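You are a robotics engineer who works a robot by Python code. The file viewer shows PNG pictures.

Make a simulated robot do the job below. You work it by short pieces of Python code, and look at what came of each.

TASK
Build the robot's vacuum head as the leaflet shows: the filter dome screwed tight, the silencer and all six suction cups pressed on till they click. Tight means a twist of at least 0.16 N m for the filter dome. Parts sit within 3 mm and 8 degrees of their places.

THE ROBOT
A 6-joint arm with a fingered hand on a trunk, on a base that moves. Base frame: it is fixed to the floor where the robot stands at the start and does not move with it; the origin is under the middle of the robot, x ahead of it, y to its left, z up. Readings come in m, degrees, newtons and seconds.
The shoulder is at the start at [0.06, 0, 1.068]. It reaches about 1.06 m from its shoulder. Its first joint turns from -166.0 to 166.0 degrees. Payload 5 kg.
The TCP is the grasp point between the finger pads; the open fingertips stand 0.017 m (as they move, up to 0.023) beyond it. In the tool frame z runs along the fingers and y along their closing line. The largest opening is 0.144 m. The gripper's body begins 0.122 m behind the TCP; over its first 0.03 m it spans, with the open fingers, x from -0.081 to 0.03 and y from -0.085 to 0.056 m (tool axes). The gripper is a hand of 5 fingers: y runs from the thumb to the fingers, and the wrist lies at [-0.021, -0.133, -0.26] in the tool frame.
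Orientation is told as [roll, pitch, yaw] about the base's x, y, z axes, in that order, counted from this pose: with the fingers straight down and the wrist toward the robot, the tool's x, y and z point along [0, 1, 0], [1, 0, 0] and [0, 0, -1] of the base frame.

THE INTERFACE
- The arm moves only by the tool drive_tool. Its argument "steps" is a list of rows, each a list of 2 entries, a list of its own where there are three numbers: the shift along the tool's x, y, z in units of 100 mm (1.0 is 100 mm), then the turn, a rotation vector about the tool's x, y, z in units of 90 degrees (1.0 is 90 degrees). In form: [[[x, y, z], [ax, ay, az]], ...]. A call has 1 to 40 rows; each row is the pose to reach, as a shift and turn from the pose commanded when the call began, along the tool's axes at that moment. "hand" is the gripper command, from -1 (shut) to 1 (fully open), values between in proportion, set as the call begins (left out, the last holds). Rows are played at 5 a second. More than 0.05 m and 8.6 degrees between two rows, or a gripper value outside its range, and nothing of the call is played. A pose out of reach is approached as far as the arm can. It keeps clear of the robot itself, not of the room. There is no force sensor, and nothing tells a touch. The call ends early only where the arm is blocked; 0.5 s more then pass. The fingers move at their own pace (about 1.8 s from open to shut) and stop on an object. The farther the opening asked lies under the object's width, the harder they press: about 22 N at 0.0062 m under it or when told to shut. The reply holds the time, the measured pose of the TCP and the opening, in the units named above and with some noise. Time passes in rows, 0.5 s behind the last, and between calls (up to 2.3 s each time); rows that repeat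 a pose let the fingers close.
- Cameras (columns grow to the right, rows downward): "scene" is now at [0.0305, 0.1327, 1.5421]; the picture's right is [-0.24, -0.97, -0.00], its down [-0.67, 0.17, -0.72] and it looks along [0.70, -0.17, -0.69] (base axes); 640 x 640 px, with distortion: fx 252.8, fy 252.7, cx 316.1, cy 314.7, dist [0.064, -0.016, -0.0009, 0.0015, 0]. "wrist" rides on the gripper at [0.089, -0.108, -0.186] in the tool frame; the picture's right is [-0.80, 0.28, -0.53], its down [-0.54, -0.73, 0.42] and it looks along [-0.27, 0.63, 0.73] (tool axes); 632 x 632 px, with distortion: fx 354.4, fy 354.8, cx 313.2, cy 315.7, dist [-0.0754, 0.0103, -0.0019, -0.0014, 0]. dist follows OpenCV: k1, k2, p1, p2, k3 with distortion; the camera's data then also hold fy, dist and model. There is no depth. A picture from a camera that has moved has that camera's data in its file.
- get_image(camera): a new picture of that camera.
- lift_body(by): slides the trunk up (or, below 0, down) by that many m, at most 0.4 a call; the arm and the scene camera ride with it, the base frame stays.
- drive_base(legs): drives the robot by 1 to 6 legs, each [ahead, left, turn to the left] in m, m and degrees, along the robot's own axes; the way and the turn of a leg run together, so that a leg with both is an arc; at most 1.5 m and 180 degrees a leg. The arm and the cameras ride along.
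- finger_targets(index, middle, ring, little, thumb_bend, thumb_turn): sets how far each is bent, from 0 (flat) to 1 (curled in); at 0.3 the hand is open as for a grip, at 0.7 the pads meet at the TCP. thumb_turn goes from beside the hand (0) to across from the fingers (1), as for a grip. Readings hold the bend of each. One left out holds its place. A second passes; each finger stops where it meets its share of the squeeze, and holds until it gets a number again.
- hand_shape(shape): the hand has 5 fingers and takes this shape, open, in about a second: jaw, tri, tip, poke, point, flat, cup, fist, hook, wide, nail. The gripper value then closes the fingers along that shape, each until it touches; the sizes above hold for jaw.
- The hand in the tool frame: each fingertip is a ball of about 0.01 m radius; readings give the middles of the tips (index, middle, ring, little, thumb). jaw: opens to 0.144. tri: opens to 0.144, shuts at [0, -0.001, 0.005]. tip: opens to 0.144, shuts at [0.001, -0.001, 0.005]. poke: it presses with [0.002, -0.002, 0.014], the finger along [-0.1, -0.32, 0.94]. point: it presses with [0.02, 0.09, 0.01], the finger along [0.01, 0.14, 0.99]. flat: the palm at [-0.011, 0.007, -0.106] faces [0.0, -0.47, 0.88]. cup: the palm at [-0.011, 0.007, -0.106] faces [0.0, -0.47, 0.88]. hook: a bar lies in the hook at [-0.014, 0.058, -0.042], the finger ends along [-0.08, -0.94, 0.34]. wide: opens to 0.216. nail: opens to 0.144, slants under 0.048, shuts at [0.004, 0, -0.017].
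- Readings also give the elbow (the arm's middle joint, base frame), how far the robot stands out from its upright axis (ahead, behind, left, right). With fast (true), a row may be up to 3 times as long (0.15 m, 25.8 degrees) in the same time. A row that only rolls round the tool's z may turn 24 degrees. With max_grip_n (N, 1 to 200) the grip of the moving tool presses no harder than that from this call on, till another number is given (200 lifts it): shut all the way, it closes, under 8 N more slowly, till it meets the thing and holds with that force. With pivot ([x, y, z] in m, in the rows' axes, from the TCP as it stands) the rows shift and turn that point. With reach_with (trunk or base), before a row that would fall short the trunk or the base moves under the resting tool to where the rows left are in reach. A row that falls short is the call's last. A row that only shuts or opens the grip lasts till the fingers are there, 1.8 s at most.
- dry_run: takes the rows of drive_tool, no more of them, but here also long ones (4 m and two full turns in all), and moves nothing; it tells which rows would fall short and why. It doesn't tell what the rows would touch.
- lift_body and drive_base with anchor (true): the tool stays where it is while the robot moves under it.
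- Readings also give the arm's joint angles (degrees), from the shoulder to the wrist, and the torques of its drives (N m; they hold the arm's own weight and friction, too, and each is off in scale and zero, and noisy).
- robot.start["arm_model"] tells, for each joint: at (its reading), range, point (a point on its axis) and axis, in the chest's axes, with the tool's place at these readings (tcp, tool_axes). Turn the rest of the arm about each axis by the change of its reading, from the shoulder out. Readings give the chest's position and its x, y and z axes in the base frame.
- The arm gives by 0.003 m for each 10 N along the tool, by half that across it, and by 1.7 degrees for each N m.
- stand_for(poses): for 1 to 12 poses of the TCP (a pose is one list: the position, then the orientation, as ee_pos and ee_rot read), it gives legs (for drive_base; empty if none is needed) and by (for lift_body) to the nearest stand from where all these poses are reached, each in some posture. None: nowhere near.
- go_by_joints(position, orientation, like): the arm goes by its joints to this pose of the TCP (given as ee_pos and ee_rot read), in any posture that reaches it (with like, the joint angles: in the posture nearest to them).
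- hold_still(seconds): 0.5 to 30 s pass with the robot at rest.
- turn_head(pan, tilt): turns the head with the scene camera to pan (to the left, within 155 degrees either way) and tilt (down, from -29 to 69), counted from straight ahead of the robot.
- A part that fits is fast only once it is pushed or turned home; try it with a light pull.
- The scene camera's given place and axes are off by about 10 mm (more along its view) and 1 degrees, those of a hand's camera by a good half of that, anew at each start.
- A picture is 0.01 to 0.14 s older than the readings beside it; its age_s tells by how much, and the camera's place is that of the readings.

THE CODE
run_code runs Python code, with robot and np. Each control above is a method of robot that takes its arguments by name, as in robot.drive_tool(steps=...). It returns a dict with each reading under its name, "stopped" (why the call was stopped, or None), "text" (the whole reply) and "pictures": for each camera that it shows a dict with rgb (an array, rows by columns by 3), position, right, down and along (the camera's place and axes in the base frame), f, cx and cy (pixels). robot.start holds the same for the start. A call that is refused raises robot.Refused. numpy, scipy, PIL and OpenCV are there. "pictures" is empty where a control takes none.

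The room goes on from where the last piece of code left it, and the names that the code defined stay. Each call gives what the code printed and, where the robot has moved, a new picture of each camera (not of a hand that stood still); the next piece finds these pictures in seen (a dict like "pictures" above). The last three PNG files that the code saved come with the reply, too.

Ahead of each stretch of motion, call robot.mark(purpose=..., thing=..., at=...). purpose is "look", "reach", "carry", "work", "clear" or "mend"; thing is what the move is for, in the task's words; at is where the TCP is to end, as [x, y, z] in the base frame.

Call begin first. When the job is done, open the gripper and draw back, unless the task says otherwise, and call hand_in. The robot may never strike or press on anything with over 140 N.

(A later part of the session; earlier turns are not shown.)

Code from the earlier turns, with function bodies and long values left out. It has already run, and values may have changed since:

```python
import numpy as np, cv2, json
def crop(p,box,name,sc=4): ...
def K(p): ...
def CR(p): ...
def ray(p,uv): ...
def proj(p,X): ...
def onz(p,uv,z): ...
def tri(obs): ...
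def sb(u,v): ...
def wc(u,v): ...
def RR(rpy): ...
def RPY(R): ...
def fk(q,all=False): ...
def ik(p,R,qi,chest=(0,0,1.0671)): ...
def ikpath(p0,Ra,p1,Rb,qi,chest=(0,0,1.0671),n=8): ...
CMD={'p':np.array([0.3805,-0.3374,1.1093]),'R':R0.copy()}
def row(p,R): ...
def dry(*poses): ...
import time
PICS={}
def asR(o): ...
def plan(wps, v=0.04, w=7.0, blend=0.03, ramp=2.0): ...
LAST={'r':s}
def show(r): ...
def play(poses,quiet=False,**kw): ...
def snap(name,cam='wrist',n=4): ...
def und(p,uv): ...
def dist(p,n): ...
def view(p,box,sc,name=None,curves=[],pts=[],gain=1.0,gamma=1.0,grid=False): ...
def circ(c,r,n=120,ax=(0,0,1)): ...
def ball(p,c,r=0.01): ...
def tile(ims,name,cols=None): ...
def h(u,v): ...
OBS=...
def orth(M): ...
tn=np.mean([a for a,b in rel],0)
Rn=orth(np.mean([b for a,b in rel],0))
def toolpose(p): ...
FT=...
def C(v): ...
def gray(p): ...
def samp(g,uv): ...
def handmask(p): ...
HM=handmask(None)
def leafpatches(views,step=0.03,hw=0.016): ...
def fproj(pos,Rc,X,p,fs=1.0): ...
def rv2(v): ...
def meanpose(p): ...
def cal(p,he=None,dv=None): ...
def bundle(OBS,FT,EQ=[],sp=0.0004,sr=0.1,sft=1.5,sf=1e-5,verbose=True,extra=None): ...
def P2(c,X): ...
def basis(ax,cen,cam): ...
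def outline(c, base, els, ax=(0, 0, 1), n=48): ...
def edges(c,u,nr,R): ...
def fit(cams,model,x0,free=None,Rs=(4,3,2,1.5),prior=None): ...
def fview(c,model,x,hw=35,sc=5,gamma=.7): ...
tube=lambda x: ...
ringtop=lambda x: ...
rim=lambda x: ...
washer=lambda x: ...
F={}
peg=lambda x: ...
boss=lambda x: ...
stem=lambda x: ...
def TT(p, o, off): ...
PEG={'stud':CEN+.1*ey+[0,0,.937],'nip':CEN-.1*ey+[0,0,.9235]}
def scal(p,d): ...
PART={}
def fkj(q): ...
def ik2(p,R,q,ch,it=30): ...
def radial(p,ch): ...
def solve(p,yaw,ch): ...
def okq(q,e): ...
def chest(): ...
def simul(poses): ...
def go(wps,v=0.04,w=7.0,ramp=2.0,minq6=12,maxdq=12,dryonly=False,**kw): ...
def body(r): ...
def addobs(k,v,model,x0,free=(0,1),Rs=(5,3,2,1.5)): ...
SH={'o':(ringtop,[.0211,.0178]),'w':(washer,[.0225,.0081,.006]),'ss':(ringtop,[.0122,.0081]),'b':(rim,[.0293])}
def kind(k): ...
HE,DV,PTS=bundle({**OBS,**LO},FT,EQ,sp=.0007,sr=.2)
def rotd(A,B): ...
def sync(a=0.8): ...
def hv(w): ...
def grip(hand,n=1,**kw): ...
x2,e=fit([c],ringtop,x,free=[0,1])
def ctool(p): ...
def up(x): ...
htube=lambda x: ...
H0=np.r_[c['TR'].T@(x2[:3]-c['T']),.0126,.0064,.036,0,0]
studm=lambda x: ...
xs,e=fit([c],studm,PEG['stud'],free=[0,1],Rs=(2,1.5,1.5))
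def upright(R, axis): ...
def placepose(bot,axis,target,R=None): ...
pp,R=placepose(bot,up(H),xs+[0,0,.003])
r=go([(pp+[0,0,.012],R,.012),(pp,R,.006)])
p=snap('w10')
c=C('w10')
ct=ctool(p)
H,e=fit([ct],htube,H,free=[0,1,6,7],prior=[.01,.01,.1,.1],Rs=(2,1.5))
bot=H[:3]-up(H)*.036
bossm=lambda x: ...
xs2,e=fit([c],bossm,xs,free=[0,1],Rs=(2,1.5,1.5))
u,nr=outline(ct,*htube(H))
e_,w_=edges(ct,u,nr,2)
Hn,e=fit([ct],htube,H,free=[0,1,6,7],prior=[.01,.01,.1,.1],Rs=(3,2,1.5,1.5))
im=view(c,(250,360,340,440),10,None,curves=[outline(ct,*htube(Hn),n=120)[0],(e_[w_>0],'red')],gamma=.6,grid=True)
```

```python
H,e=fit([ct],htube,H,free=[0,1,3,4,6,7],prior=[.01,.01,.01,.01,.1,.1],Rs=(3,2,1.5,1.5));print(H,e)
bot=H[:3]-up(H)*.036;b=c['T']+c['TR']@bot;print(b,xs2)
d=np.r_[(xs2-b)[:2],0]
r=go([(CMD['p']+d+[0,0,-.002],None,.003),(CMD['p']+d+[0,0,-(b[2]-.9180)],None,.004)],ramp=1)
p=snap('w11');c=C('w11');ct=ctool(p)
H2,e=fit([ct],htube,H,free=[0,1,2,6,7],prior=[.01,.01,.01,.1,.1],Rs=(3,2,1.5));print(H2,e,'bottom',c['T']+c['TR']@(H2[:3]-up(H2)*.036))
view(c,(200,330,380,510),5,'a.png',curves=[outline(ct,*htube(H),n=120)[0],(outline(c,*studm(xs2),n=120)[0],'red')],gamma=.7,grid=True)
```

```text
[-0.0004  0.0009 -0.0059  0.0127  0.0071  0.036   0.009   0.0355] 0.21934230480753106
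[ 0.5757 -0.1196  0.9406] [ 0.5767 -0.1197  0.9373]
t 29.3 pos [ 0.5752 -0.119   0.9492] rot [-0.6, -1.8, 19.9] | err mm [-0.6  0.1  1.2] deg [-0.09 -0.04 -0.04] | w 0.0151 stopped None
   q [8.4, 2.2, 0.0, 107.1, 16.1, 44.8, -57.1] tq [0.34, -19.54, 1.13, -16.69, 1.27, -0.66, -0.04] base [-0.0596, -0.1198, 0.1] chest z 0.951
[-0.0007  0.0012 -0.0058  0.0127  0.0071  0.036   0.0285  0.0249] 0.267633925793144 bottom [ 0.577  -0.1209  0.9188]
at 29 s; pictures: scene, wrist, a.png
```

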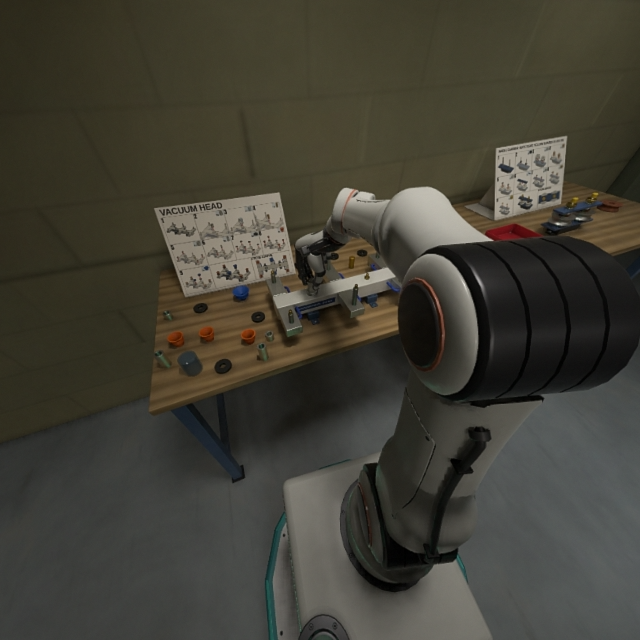

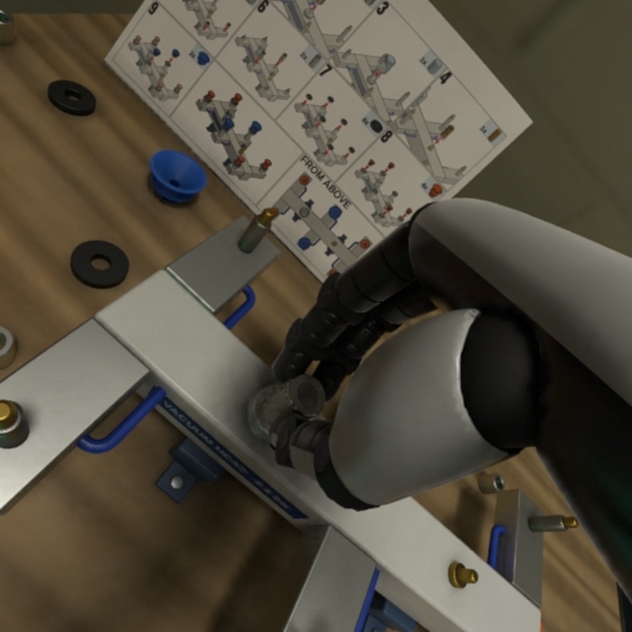

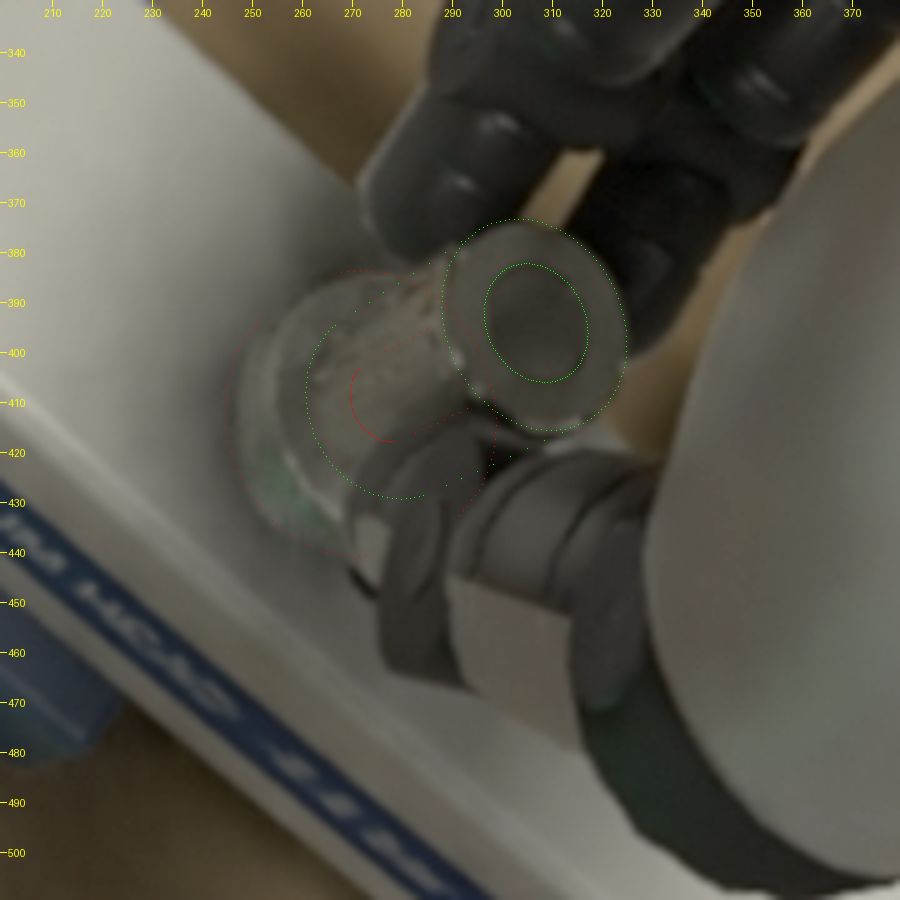

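```python
cyl=lambda x:(x[:3],[('c',0,x[3],95,265),('s',0,-x[4],x[3]),('c',-x[4],x[3],-80,80)])
cs=[C(v) for v in ['w6','w7']]
x,e=fit(cs+[C('w3')],cyl,[.435,.258,.882,.024,.061],Rs=(6,4,3,2));print(x,e);F['dome']=x
ims=[fview(c,cyl,x,hw=75,sc=4) for c in cs]
for k,x0 in [('ls1',[.4738,.3339,.876,.0122,.0081,.055]),('ls2',[.4258,.0628,.876,.0122,.0081,.055])]:
    cs=[C(v) for v in (['w6','w7'] if k=='ls1' else ['w2','w6','w7'])]
    x,e=fit(cs,tube if k=='ls1' else ringtop,x0,free=[0,1,2,5] if k=='ls1' else [0,1,2],Rs=(6,4,3,2));print(k,x,e);PART[k]=x[:3];ims.append(fview(cs[-1],tube,x,hw=75,sc=4))
tile(ims,'a.png',2)
```

```text
[0.4383 0.2582 0.8751 0.0229 0.0557] 0.2209599240886902
ls1 [0.4725 0.3301 0.8755 0.0122 0.0081 0.0533] 0.3077543513953354
ls2 [0.4245 0.0625 0.8736 0.0122 0.0081 0.055 ] 0.3450952332693516
at 29 s; pictures: a.png
```

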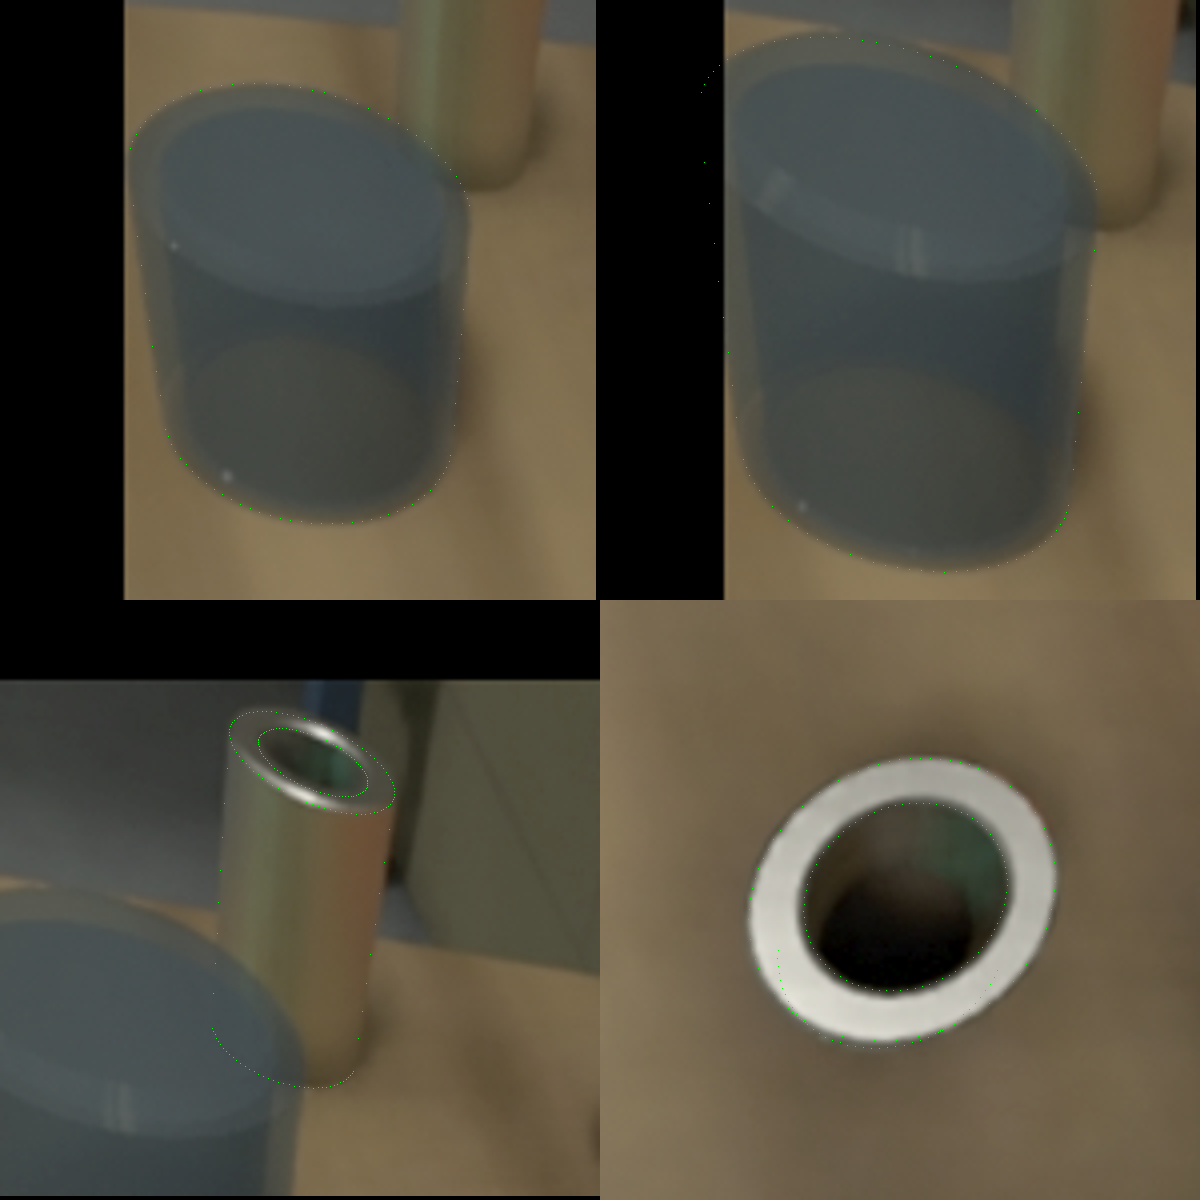

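```python
for yw in range(150,-151,-30):
    print(yw,end=' ')
    q=np.array(LAST['r']['joint angles'])
    for y_ in np.linspace(20,yw,14): q,e=ik2([.5764,-.1194,.955],RR((0,0,y_)),q,chest())
    print(q.round(0),round(e,4))
PART['dome']=F['dome'][:3].copy()
robot.mark(purpose='clear',thing='filter',at=[*CMD['p'][:2],1.0])
r=grip(hv(.04))
sync()
robot.mark(purpose='reach',thing='filter dome',at=[*PART['dome'][:2],.863])
r=go([(CMD['p']+[0,0,.03],None,.015),(np.r_[CMD['p'][:2],1.005],(0,0,20)),((.5,.09,1.0),(0,0,22)),(np.r_[PART['dome'][:2],.945],(0,0,25)),(np.r_[PART['dome'][:2],.915],None,.02)],hand=hv(.068))
sync();p=snap('w12');c=C('w12');print(r['fingertips'])
x,e=fit([c],cyl,F['dome'],free=[0,1]);print(x,e)
view(c,(160,290,400,530),4,'a.png',curves=[outline(c,*cyl(x),n=120)[0]],gamma=.7,grid=True)
```

```text
150 [   3.   45.    0.   43.  -64.  164. -172.] 0.2917
120 [   9.   40.    0.   53.  -25.  142. -172.] 0.0408
90 [  13.   28.    0.   71.    1.  109. -141.] 0.0
60 [  13.   16.    0.   88.   15.   81. -109.] 0.0
30 [ 10.   6.   0. 101.  17.  55. -72.] 0.0
0 [  3.   0.   0. 108.  -8.  41. -15.] 0.0
-30 [ -6.   2.   0. 106. -44.  52.  39.] 0.0
-60 [-12.  10.   0.  97. -61.  78.  64.] 0.0
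-90 [-14.  21.   0.  82. -70. 106.  75.] 0.0
-120 [-11.  33.   0.  64. -80. 137.  77.] 0.0
-150 [  -7.   76.    0.    2. -164.  164. -126.] 0.8283
t 31.0 pos [ 0.5759 -0.1184  0.9473] rot [-0.6, -1.8, 19.9] | err mm [ 0.1  0.7 -0.7] deg [-0.09 -0.04 -0.04] | w 0.0397 stopped None
   q [8.4, 2.2, 0.0, 107.2, 16.2, 44.7, -57.2] tq [0.65, -21.09, 1.73, -18.41, 1.25, -0.87, 0.01] base [-0.0596, -0.1198, 0.1] chest z 0.951
   tips [[0.0124, 0.0292, 0.0056], [-0.013, 0.03, 0.0057], [0.0, -0.0305, 0.0042]]
t 34.9 pos [0.4387 0.2577 0.9177] rot [-0.2, 0.0, 24.8] | err mm [ 0.4 -0.5  2.7] deg [-0.18 -0.08 -0.2 ] | w 0.0667 stopped None
   q [-42.8, 1.8, 0.0, 111.5, -30.1, 37.8, 22.1] tq [0.85, -21.05, 1.36, -18.23, -0.5, -1.78, 0.12] base [-0.0596, -0.1198, 0.1] chest z 0.9519
[[0.0135, 0.0437, 0.0054], [-0.0122, 0.0436, 0.005], [-0.0341, -0.0105, -0.0784], [-0.0524, -0.0124, -0.0871], [-0.0004, -0.0444, 0.0041]]
[0.4391 0.2582 0.8751 0.0229 0.0557] 0.1179048734938006
at 35 s; pictures: scene, wrist, a.png
```

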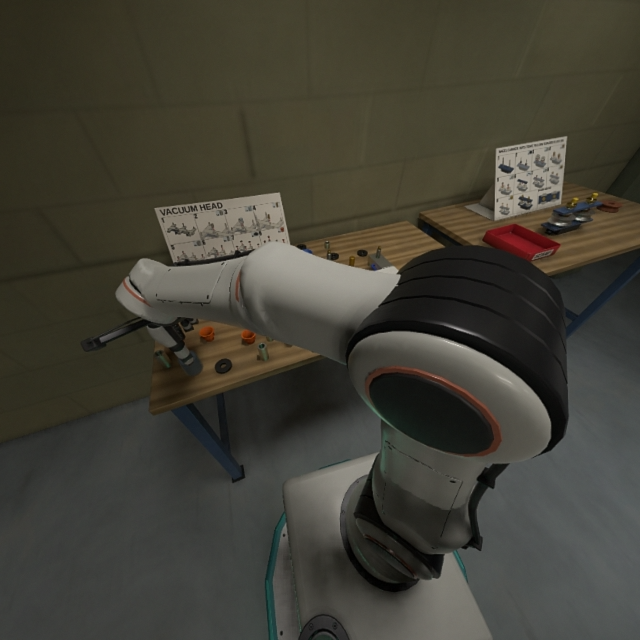

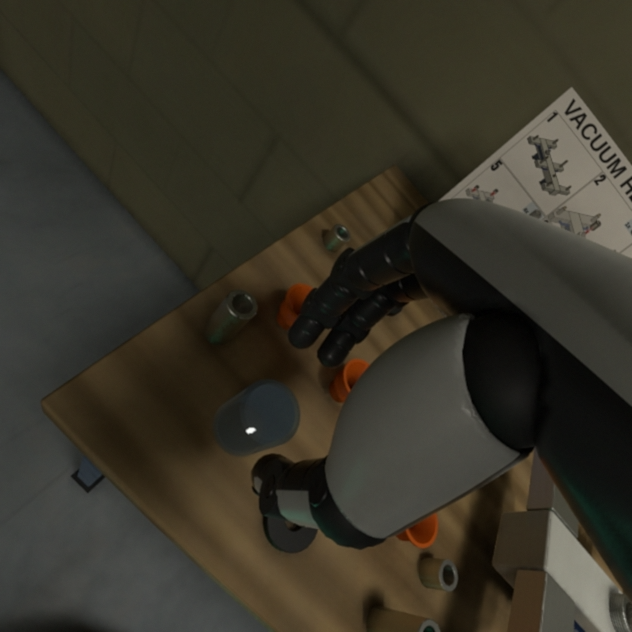

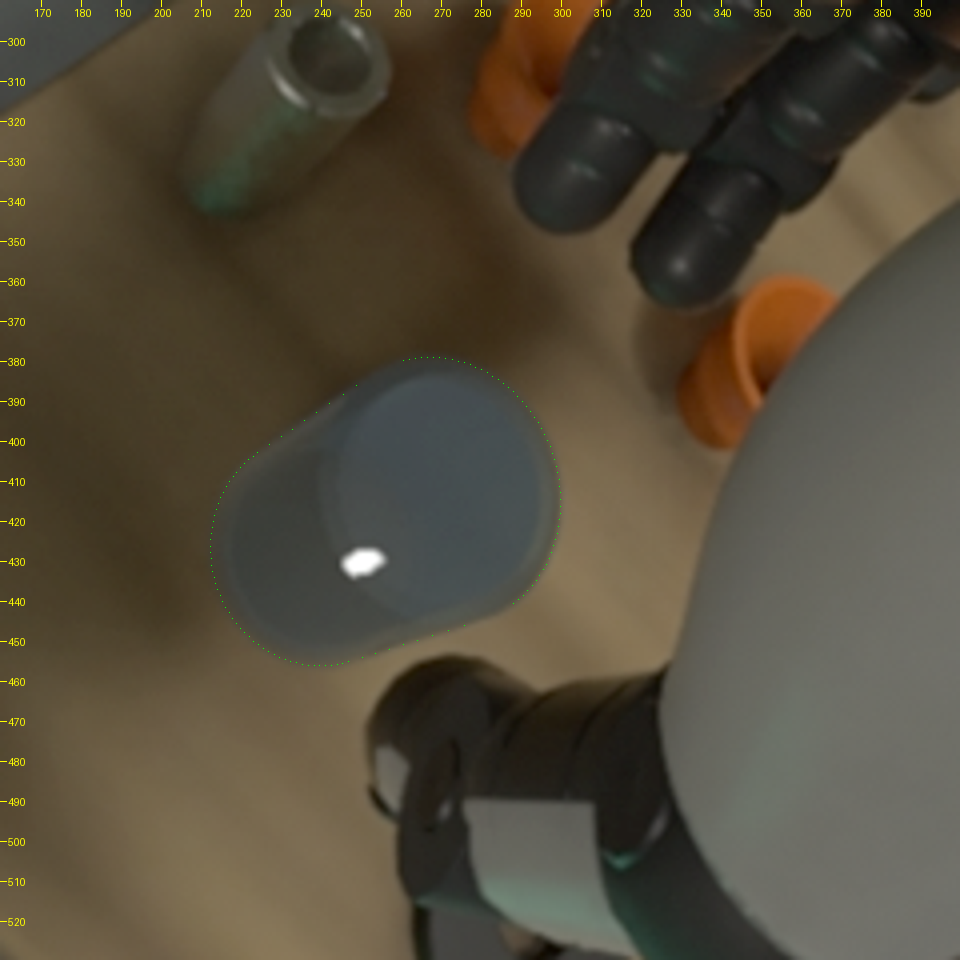

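```python
F['dome']=x.copy()
g=TT([*x[:2],.857],(0,0,25),[0,0,.005])
r=go([(g,(0,0,25),.012)])
r=grip(-1,max_grip_n=12)
p=snap('w13');c=C('w13');ct=ctool(p)
x2,e=fit([c],cyl,x,free=[0,1]);print(x2,e,c['TR'].T@(x2[:3]-c['T']))
view(c,(200,310,400,510),5,'a.png',curves=[outline(c,*cyl(x2),n=120)[0]],gamma=.6,grid=True)
```

```text
t 36.8 pos [0.4393 0.2588 0.8613] rot [0.1, -0.4, 25.4] | err mm [ 0.2  0.6 -0.7] deg [ 0.26 -0.32  0.4 ] | w 0.0667 stopped None
   q [-42.6, 5.1, 0.0, 116.1, -32.2, 28.7, 29.6] tq [1.05, -21.19, 0.78, -17.79, -0.45, -1.61, 0.07] base [-0.0596, -0.1198, 0.1] chest z 0.9519
t 38.7 pos [0.4396 0.2586 0.8608] rot [0.1, -0.4, 25.4] | err mm [ 0.5  0.4 -1.2] deg [ 0.26 -0.32  0.4 ] | w 0.0377 stopped None
   q [-42.6, 5.2, 0.0, 116.1, -32.3, 28.6, 29.6] tq [1.2, -21.76, 1.51, -17.38, -0.46, -1.6, 0.01] base [-0.0596, -0.1198, 0.1] chest z 0.9518
   tips [[0.0134, 0.026, 0.006], [-0.0123, 0.0272, 0.0053], [0.0, -0.0321, 0.0034]]
[0.4386 0.2567 0.8751 0.0229 0.0557] 0.15732624930938222 [-0.0018 -0.0007 -0.0142]
at 39 s; pictures: scene, wrist, a.png
```

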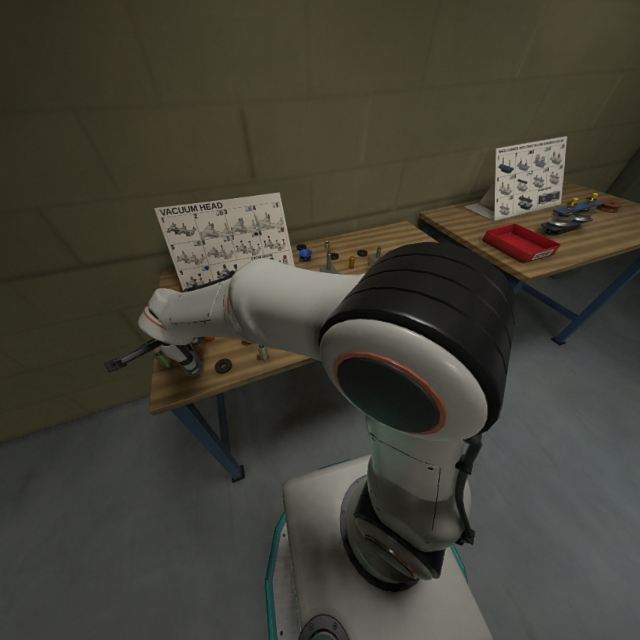

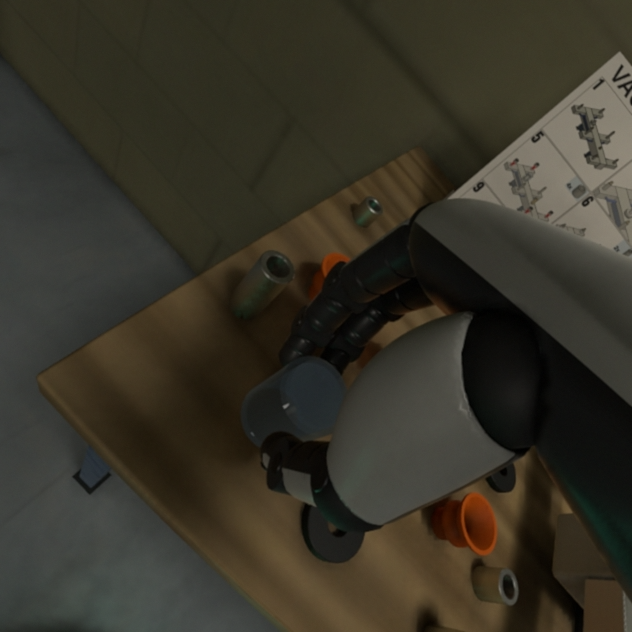

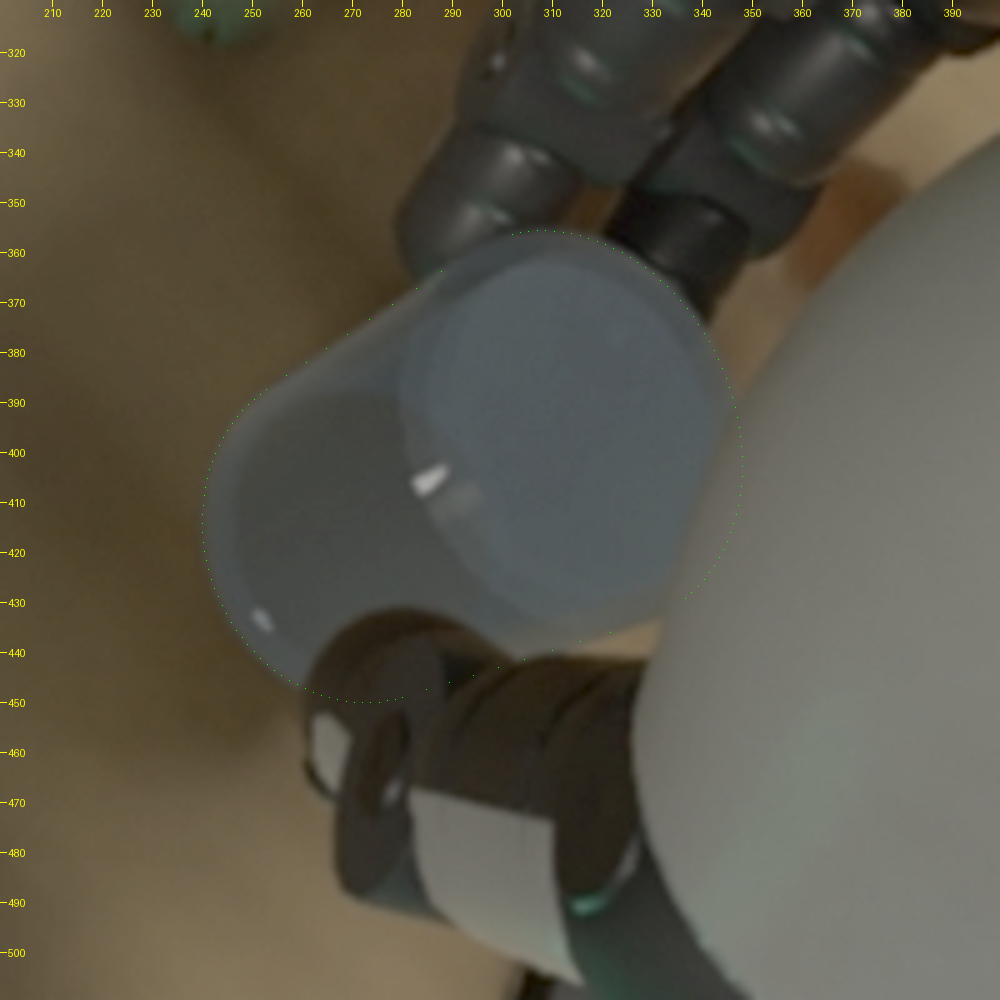

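```python
hcyl=lambda x:(x[:3],[('c',0,x[3],95,215),('s',0,-x[4],x[3]),('c',-x[4],x[3],-80,80)],up(x))
H0=np.r_[c['TR'].T@(x2[:3]-c['T']),.0229,.0548,0,0]
robot.mark(purpose='carry',thing='filter dome',at=[*PEG['stud'][:2],.955])
sync()
r=go([(CMD['p']+[0,0,.05],None,.02),((.46,.2,1.02),(0,0,35)),(np.r_[PEG['stud'][:2],1.035],(0,0,80)),(np.r_[PEG['stud'][:2],1.02],(0,0,88),.015)],v=.035)
sync();p=snap('w14');c=C('w14');ct=ctool(p);print(r['fingertips'])
H,e=fit([ct],hcyl,H0,free=[0,1,5,6],prior=[.01,.01,.1,.1]);print(H0,H,e)
view(c,(190,320,390,520),5,'a.png',curves=[outline(ct,*hcyl(H),n=120)[0],(outline(c,*tube(np.r_[PEG['stud'][:2],.953,.0126,.007,.036]),n=120)[0],'red'),(outline(c,*studm(PEG['stud']),n=120)[0],'blue')],gamma=.7,grid=True)
```

```text
t 43.7 pos [ 0.5762 -0.1195  1.0189] rot [0.3, 0.0, 88.0] | err mm [-0.2 -0.1 -1.1] deg [ 0.01  0.3  -0.  ] | w 0.0367 stopped None
   q [12.8, 27.1, 0.0, 63.9, -3.3, 117.9, -138.8] tq [0.09, -29.72, 1.35, -16.14, 2.49, 1.65, 0.03] base [-0.0596, -0.1198, 0.1] chest z 0.9512
[[0.0134, 0.026, 0.006], [-0.0121, 0.0276, 0.0058], [-0.0358, -0.0065, -0.093], [-0.052, -0.0078, -0.1006], [0.0, -0.0321, 0.0034]]
[-0.0018 -0.0007 -0.0142  0.0229  0.0548  0.      0.    ] [-0.0024 -0.0001 -0.0142  0.0229  0.0548 -0.0152  0.0299] 0.14203628894467088
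at 44 s; pictures: scene, wrist, a.png
```

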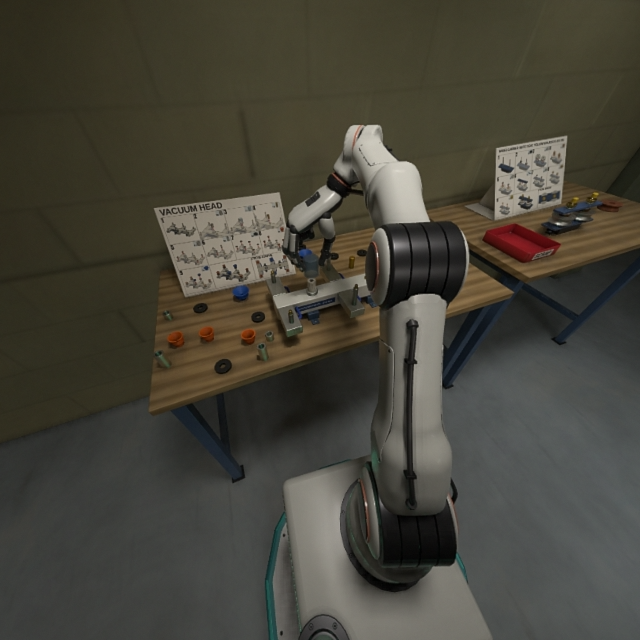

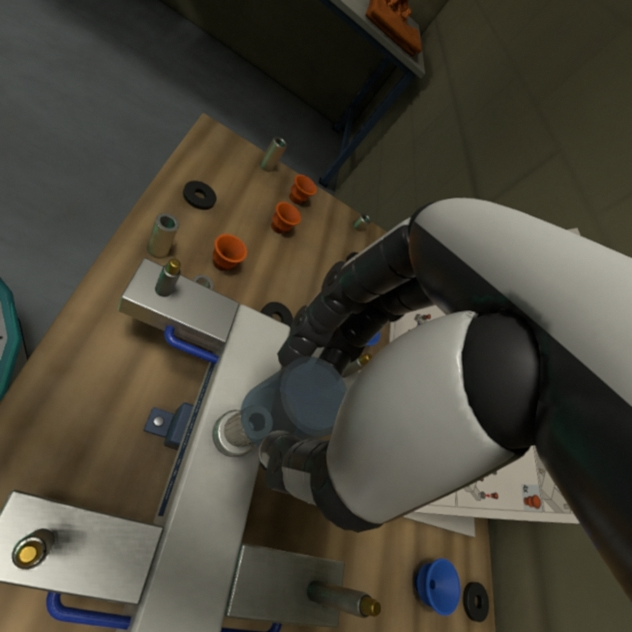

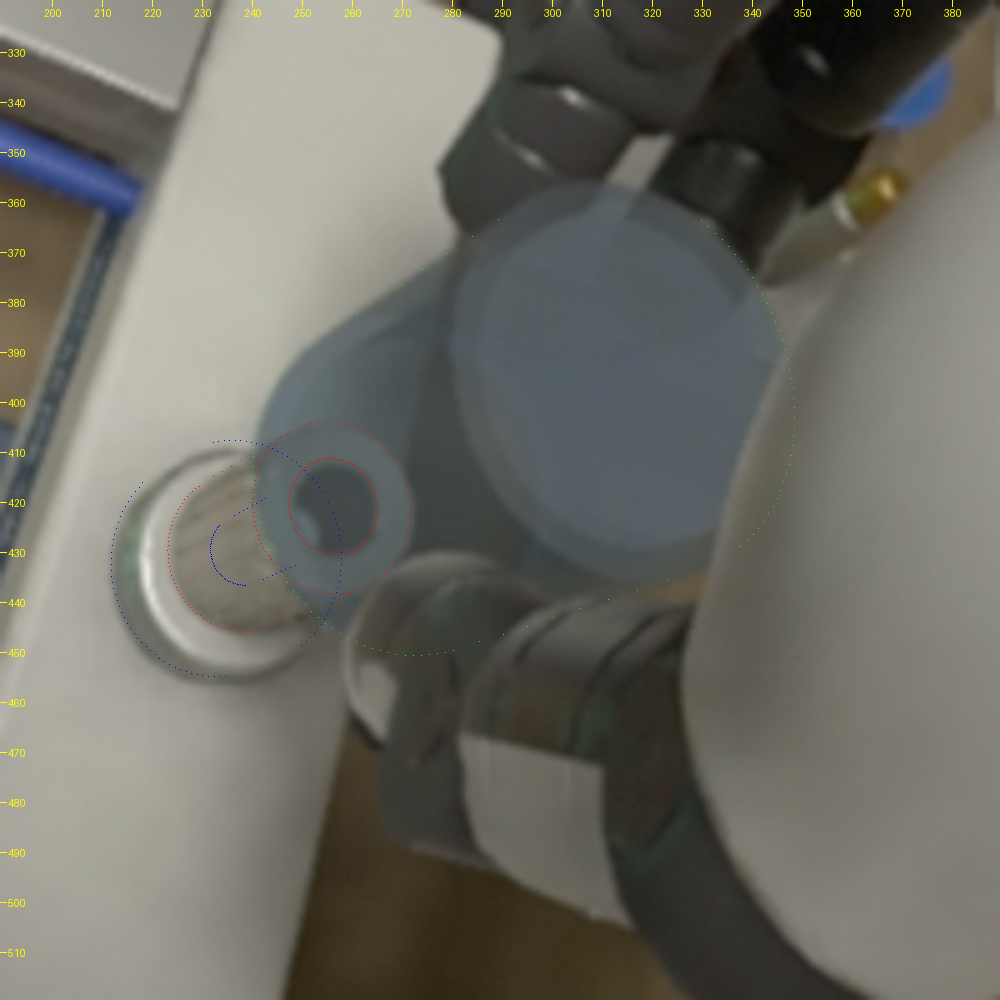

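```python
def edges(c,u,nr,R):
    if 'sm' not in c['raw']: c['raw']['sm']=cv2.GaussianBlur(np.sqrt(c['rgb'].astype(np.float32)/255)*255,(0,0),.6)
    im=c['raw']['sm'];ss=np.arange(-R-.5,R+.51,.25);G=u[:,None]+ss[None,:,None]*nr[:,None]
    pr=samp(im,G);g=np.linalg.norm(pr[:,4:]-pr[:,:-4],axis=2);s2=ss[2:-2]
    gw=g*np.exp(-.5*(s2/(R*1.0))**2);k=gw.argmax(1);k=np.clip(k,1,g.shape[1]-2);i=np.arange(len(u))
    for _ in range(3):
        k=np.clip(k+np.where(g[i,k+1]>g[i,k],1,np.where(g[i,k-1]>g[i,k],-1,0)),1,g.shape[1]-2)
    y0,y1,y2=g[i,k-1],g[i,k],g[i,k+1];ok=(y1>=y0)&(y1>=y2)&(y1>3)&(u.min(1)>3)&(u.max(1)<628)
    off=s2[k]+.25*np.clip(.5*(y0-y2)/(y0-2*y1+y2-1e-6),-1,1)
    return u+off[:,None]*nr,np.where(ok,np.minimum(1,y1/16),0)
stemm=lambda x:(x[:3],[('s',-.013,-x[3]+.002,.0071),('c',-x[3],.0071,-70,70),('s',-.001,-.009,.005),('c',-.0012,.0049,100,260)])
nipm=lambda x:(x[:3],[('s',-.001,-x[5]+.002,x[3]),('c',-.0012,x[3]-.0001,100,260),('c',-x[6],x[4],-100,100)])
x,e=fit([C(v) for v in ['w0','w1','w9','w10','w11']],nipm,[*PTS['nip'],.004,.009,.012,.018]);print('nip',x,e);F['nip']=x
ims=[fview(C(v),nipm,x,hw=22,sc=6) for v in ['w1','w11']]
for k in ['FL','NL','FM','NM','FR','NR']: PEG[k]=PTS[k].copy() if k in PTS else PEG[k]
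PEG['nip']=x[:3].copy()
def visible(c,X,m=14):
    if (X-c['position'])@c['along']<.1: return False
    u=P2(c,X)[0]
    return m<u.min() and u.max()<632-m and not HM[max(0,int(u[1])-6):int(u[1])+6,max(0,int(u[0])-6):int(u[0])+6].any()
VS=['w0','w1','w2','w3','w4','w5','w6','w7','w9','w11','w12','w14']
for k in ['FL','NL','FM','NM','FR','NR','nip']:
    OBS[k]={};print(k,end=': ')
    for v in VS:
        c=C(v)
        if not visible(c,PEG[k]) and not(k=='NR' and v in('w0','w2')) and not (k,v) in [('NM','w1'),('NL','w2')]: continue
        x,e,im=addobs(k,v,nipm if k=='nip' else stemm,F['nip'] if k=='nip' else np.r_[PEG[k],PEG[k][2]-.9058],Rs=(3,2,1.5));print(v,((x[:2]-PEG[k][:2])*1e3).round(1),round(e,2),end=' | ')
        if v in('w11','w14'): ims.append(im)
    print()
for k in ['w4','w5','w6','w1','o1','o2','o3','ss1','ss2','b1']:
    m,par=SH[kind(k)];print(k,end=': ')
    for v in VS:
        c=C(v)
        if v in OBS.get(k,{}) or not visible(c,PART[k],25) or (k,v) in [('ss2','w14'),('w5','w14'),('ss2','w4')]: continue
        x,e,im=addobs(k,v,m,np.r_[PART[k],par]);print(v,((x[:2]-PART[k][:2])*1e3).round(1),round(e,2),end=' | ')
    print()
tile(ims,'a.png',4)
```

```text
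nip [ 0.5989 -0.318   0.9257  0.0047  0.0087  0.012   0.0179] 0.17663018674148434
FL: w0 [1.7 0.6] 0.21 | w1 [1.5 0.6] 0.17 | w2 [1.3 0.4] 0.16 | w9 [0.7 0. ] 0.19 | w11 [1.2 0.2] 0.18 | 
NL: w2 [-0.1 -0.6] 0.17 | w14 [ 0.1 -1.2] 0.13 | 
FM: w0 [0.3 0. ] 0.17 | w1 [ 0.9 -0.1] 0.14 | w14 [ 0.5 -0.8] 0.18 | 
NM: w0 [ 0.4 -0.1] 0.15 | w1 [ 0.  -0.5] 0.16 | w14 [0.7 0.3] 0.09 | 
FR: w9 [ 0.7 -0.7] 0.18 | 
NR: w0 [-0.2 -0.6] 0.11 | w2 [-0. -2.] 0.23 | 
nip: w0 [-0.  -0.2] 0.13 | w9 [-0.1  0.1] 0.07 | w11 [ 0.1 -0.5] 0.12 | 
w4: w6 [ 0.1 -0.2] 0.31 | w7 [-0.6 -0.3] 0.21 | w9 [-1.  -0.6] 0.26 | w11 [-0.6  0. ] 0.43 | 
w5: w2 [ 0.7 -0. ] 0.29 | w9 [0.3 0. ] 0.31 | w11 [0.7 0.6] 0.51 | 
w6: w4 [0.7 0. ] 0.04 | w6 [ 0.4 -0.1] 0.33 | w7 [0.3 0.2] 0.28 | w14 [0.  0.2] 0.14 | 
w1: w2 [-0.2 -0.2] 0.12 | w14 [-0.8 -0.4] 0.27 | 
o1: w6 [-0.4 -0.2] 0.22 | w7 [-0.6  0.1] 0.18 | w14 [0.2 1.5] 0.19 | 
o2: w6 [-0.4 -0.6] 0.16 | w7 [-0.5 -0.2] 0.15 | w14 [-0.1  0.5] 0.15 | 
o3: w6 [-0.3 -0.8] 0.08 | w7 [-0.3 -0.6] 0.14 | w14 [ 0.1 -0. ] 0.18 | 
ss1: w6 [ 0.4 -0.1] 0.24 | w7 [-0.1 -0.1] 0.28 | w12 [0.8 0.9] 0.27 | w14 [ 5.3 -1.1] 0.32 | 
ss2: w6 [-0.5 -0.9] 0.38 | w12 [ 0.9 -0.7] 0.28 | 
b1: w9 [-0.2 -0.9] 0.19 | w11 [ 0.6 -0.4] 0.29 |
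at 44 s; pictures: a.png
```

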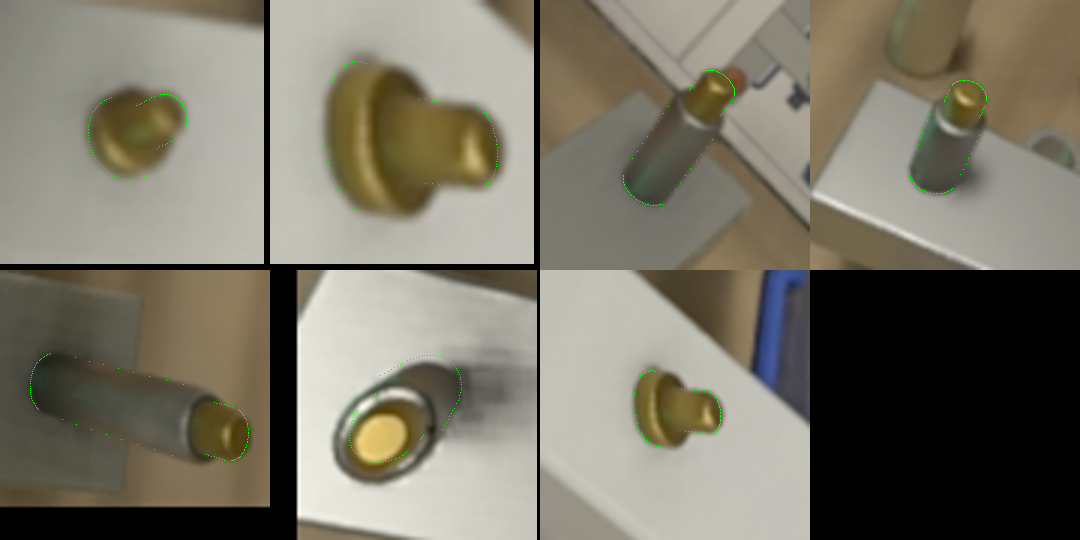

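```python
OBS['ss1'].pop('w14',None);OBS['NM'].pop('w14',None)
for k in ['NL','FR','w5']: PTS[k]=PEG[k] if k in PEG else PART[k]
c=C('w9');x,e=fit([c],studm,PEG['stud'],free=[0,1],Rs=(2,1.5,1.5));OBS['stud']['w9']=tuple(P2(c,x[:3])[0])
LO=leafpatches(['w0','w1','w2','w3','w4','w5','w6','w7','w9','w11','w12'],step=.04);print(len(LO))
EQ=[['w1','w2','w4','w5','w6'],['bolt1','bolt2'],['FL','NR','NL','FR'],['FM','NM'],['ss1','ss2','ss3'],['leafBL','leafBR'],['o1','o2','o3']]
def extra(G):
    a=(G('FM')-G('NM'))[:2];m=(G('FM')+G('NM'))[:2]/2;b=np.array([-a[1],a[0]]);r=[]
    for k,(i,j) in {'FL':(.5,1),'NL':(-.5,1),'FR':(.5,-1),'NR':(-.5,-1),'stud':(0,.5),'nip':(0,-.5)}.items(): r+=list((G(k)[:2]-m-i*a-j*b)/.0003)
    return np.array(r)
t0=time.time()
HE,DV,PTS=bundle({**OBS,**LO},FT,EQ,sp=.0005,sr=.1,extra=extra);print(time.time()-t0)
for k in OBS: print(k,PTS[k])
print(np.linalg.norm(PTS['FM']-PTS['NM']),extra(lambda k:PTS[k])*.3)
```

```text
65
cost 45.4 he mm [-11.4  16.1   8.1] deg [ 0.09 -0.01  0.56] f 0.0 sd [0.4 0.5 0.8] [0.06 0.05 0.07] 0.0
rms sig {'w0': 0.25, 'w1': 0.21, 'w11': 0.75, 'w12': 0.16, 'w14': 0.31, 'w2': 0.25, 'w3': 0.23, 'w4': 0.19, 'w5': 0.32, 'w6': 0.2, 'w7': 0.24, 'w9': 0.18}
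ft [-0.1, -0.6, 0.3, -1.3, 1.6, 3.1, -1.1, 0.5, -0.4, 0.1, -1.5, -1.3] eq [-0.  -0.  -0.1 -0.2  0.   0.   0.1  0.  -0.  -0.   0.   0.   0.   0. ]
  w0 [ 0.18  0.03 -0.01] [ 0.02 -0.    0.01]
  w1 [-0.36 -0.14  0.01] [ 0.07 -0.01 -0.02]
  w11 [ 0.13  0.22 -0.32] [ 0.    0.04 -0.03]
  w12 [-0.04  0.01 -0.21] [ 0.03  0.01 -0.04]
  w14 [-0.08 -0.17  0.1 ] [-0.05 -0.03 -0.  ]
  w2 [ 0.04 -0.19  0.23] [ 0.01 -0.01  0.06]
  w3 [ 0.1  -0.31 -0.5 ] [-0.07 -0.01  0.01]
  w4 [-0.73  0.86  0.18] [-0.01 -0.01  0.  ]
  w5 [ 0.18 -0.35  0.22] [-0.03 -0.15 -0.04]
  w6 [0.22 0.21 0.02] [-0.04  0.06  0.02]
  w7 [ 0.04 -0.08 -0.01] [ 0.01  0.01 -0.02]
  w9 [0.17 0.08 0.25] [ 0.03 -0.02 -0.01]
12.174401044845581
stud [ 0.577  -0.1201  0.936 ]
FL [ 0.6649 -0.0094  0.9495]
NM [ 0.4892 -0.231   0.9791]
FM [ 0.6879 -0.208   0.979 ]
NR [ 0.5122 -0.4297  0.9495]
nip [ 0.5999 -0.3189  0.9237]
leafBR [ 0.8042 -0.1059  0.8265]
leafTR [ 0.9549 -0.0941  1.0846]
leafBL [0.7678 0.3106 0.8266]
w1 [ 0.9985 -0.17    0.8275]
w2 [ 0.8855 -0.2908  0.8275]
w4 [0.6926 0.255  0.8275]
filt [0.5627 0.1469 0.8568]
ss2 [0.4926 0.0378 0.8439]
o3 [0.4978 0.0984 0.8555]
ss3 [ 0.9745 -0.2857  0.8439]
bolt1 [ 0.5242 -0.1164  0.8257]
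bolt2 [ 0.5488 -0.3351  0.8257]
b1 [0.7123 0.1108 0.8544]
o1 [0.5451 0.3069 0.8555]
o2 [0.5417 0.2198 0.8555]
w6 [0.4241 0.1782 0.8278]
ss1 [0.6735 0.3526 0.8439]
NL [ 0.4663 -0.0324  0.9494]
FR [ 0.7108 -0.4067  0.9494]
w5 [0.5951 0.0654 0.8276]
0.19996246528890974 [ 0.0083 -0.0123  0.0667 -0.0514 -0.0356 -0.0043  0.0176 -0.05   -0.0066  0.131  -0.1022 -0.0527]
at 44 s; pictures: none, as the robot has not moved
```

```python
ZT=.8207;ZA=.905
for k in PEG: PEG[k]=PTS[k].copy()
for k in PART:
    if k in PTS and k!='filt': PART[k]=PTS[k].copy()
p=PICS['w14'];c=C('w14');ct=ctool(p)
H,e=fit([ct],hcyl,H,free=[0,1,5,6],prior=[.01,.01,.1,.1],Rs=(2,1.5));print(H,e)
Hf,e=fit([ct],hcyl,H,free=[0,1,2,3,5,6],prior=[.01,.01,.01,.01,.1,.1],Rs=(2,1.5));print(Hf,e)
bot=H[:3]-up(H)*H[4]
pp,R=placepose(bot,up(H),np.r_[PEG['stud'][:2],.920]);print(pp,RPY(R))
r=go([(pp+[0,0,.042],R,.008),(pp,R,.008)])
sync();p=snap('w15');c=C('w15');ct=ctool(p)
H,e=fit([ct],hcyl,H,free=[0,1,5,6],prior=[.01,.01,.1,.1],Rs=(2,1.5));print(H,e);bot=H[:3]-up(H)*H[4];print('bottom',c['T']+c['TR']@bot,c['TR']@up(H))
view(c,(210,330,370,490),6,'a.png',curves=[outline(ct,*hcyl(H),n=120)[0],(outline(c,*bossm(PEG['stud']+[0,0,.001]),n=120)[0],'red')],gamma=.7,grid=True)
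```

```text
[-0.0024  0.0001 -0.0142  0.0229  0.0548 -0.0119  0.0261] 0.08666356936720968
[-0.0025 -0.     -0.014   0.023   0.0548 -0.0113  0.0204] 0.09196146389598128
[ 0.5748 -0.1197  0.9606] [-0.6815 -1.4939 88.0125]
t 46.1 pos [ 0.5749 -0.1206  0.9613] rot [-0.4, -1.3, 88.0] | err mm [ 0.1 -0.9  0.7] deg [-0.18  0.29 -0.01] | w 0.0367 stopped None
   q [13.5, 26.8, 0.0, 72.9, 2.9, 108.2, -139.9] tq [0.09, -29.32, 1.48, -16.13, 2.38, 1.8, 0.13] base [-0.0596, -0.1198, 0.1] chest z 0.9513
[-0.0025  0.0002 -0.0142  0.0229  0.0548 -0.0136  0.033 ] 0.03558907510090454
bottom [ 0.5766 -0.1205  0.9203] [0.0063 0.0091 0.9999]
at 46 s; pictures: scene, wrist, a.png
```

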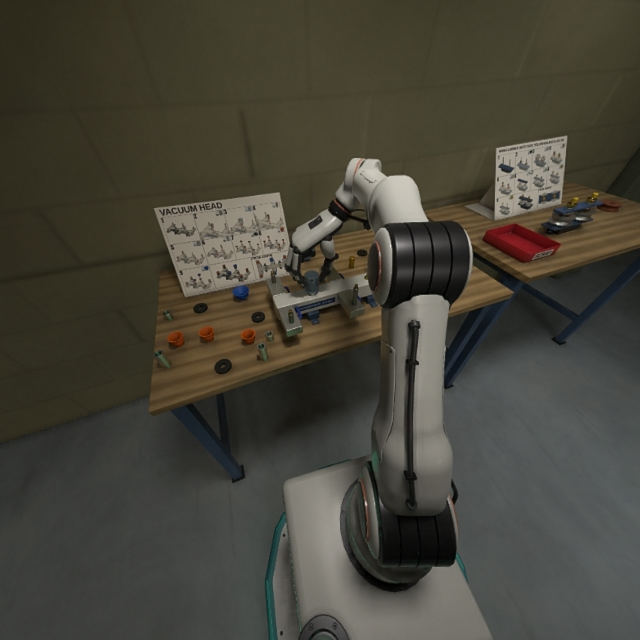

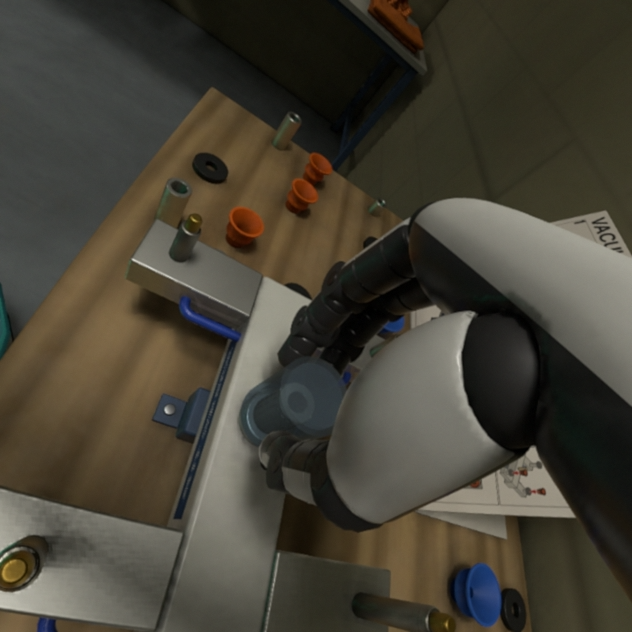

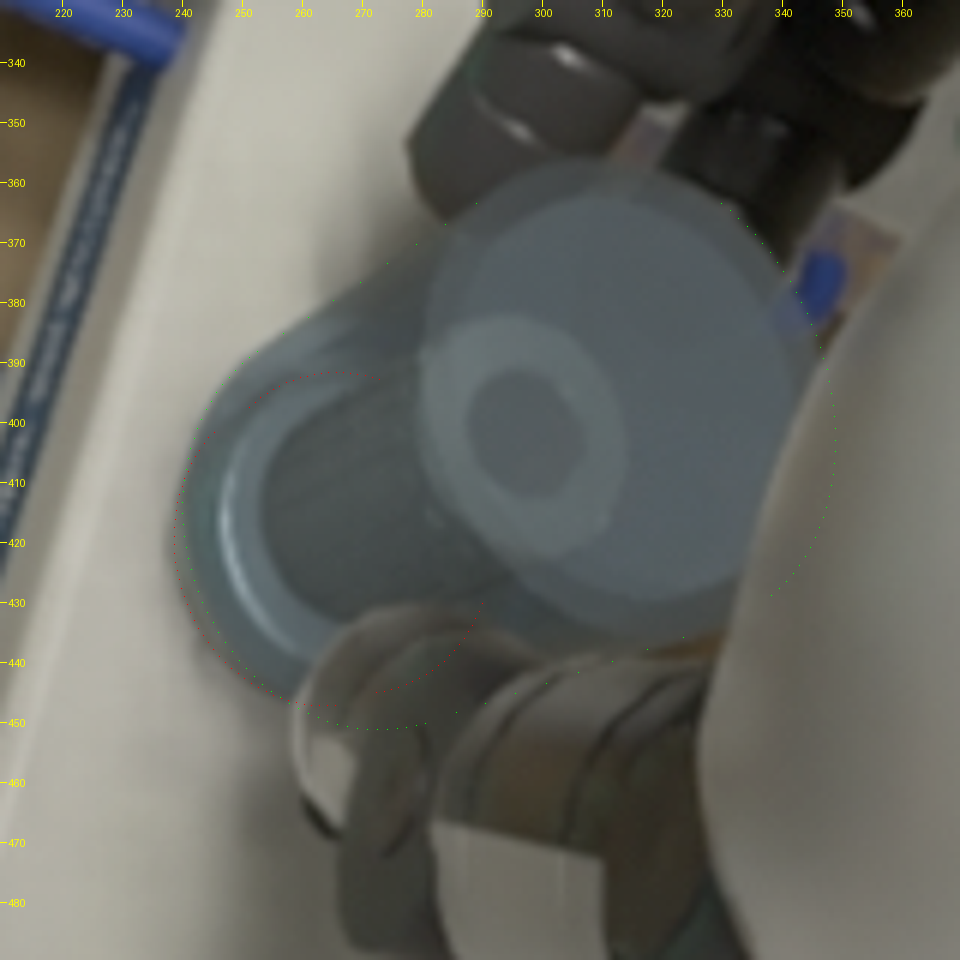

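```python
def heldstate(name,model,H,free,prior,hidx,Rs=(3,2,1.5),draw=True,box=(210,330,370,490),extra=[]):
    p=snap(name);c=C(name);ct=ctool(p)
    Hn,e=fit([ct],model,H,free=free,prior=prior,Rs=Rs);hh=Hn[hidx] if isinstance(hidx,int) else hidx
    b=c['T']+c['TR']@(Hn[:3]-up(Hn)*hh)
    print('   held',(Hn[:3]*1e3).round(1),'tilt',np.degrees(Hn[-2:]).round(1),'e',round(e,2),'| bottom',(b*1e3).round(1),'lean',np.degrees((c['TR']@up(Hn))[:2]).round(1),'T-cmd',((c['T']-CMD['p'])*1e3).round(1))
    if draw: view(c,box,6 if box[2]-box[0]<=170 else 5,'a.png',curves=[outline(ct,*model(Hn),n=120)[0],(outline(ct,*model(H),n=120)[0],'red')]+[(outline(c,*m,n=120)[0],'blue') for m in extra],gamma=.7,grid=True)
    return Hn,b,c
robot.mark(purpose='work',thing='filter dome',at=[*PEG['stud'][:2],.95])
b=c['T']+c['TR']@bot;d=np.r_[(PEG['stud']-b)[:2],0]
pp,R=placepose(bot,up(H),np.r_[PEG['stud'][:2],.9115])
r=go([(pp+[0,0,.006],R,.003),(pp,R,.002)],ramp=1)
Hn,b,c=heldstate('w16',hcyl,H,[0,1,2,5,6],[.01,.01,.01,.1,.1],4);print(r['fingertips'])
```

```text
t 47.5 pos [ 0.5752 -0.1205  0.9526] rot [-0.8, -1.7, 87.9] | err mm [ 0.4 -0.8  0.5] deg [-0.19 -0.01 -0.1 ] | w 0.0367 stopped None
   q [13.7, 26.5, 0.0, 74.5, 4.2, 106.4, -140.4] tq [0.53, -29.39, 0.84, -16.31, 2.41, 1.87, -0.01] base [-0.0596, -0.1198, 0.1] chest z 0.9512
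   held [ -1.5  -1.2 -15.6] tilt [-0.   0.8] e 0.11 | bottom [ 577.3 -121.6  913.4] lean [-0.9 -0.9] T-cmd [ 0.4 -1.1  0.5]
[[0.0134, 0.026, 0.006], [-0.0121, 0.0276, 0.0058], [-0.0358, -0.0065, -0.093], [-0.052, -0.0078, -0.1006], [0.0, -0.0321, 0.0034]]
at 47 s; pictures: scene, wrist, a.png
```

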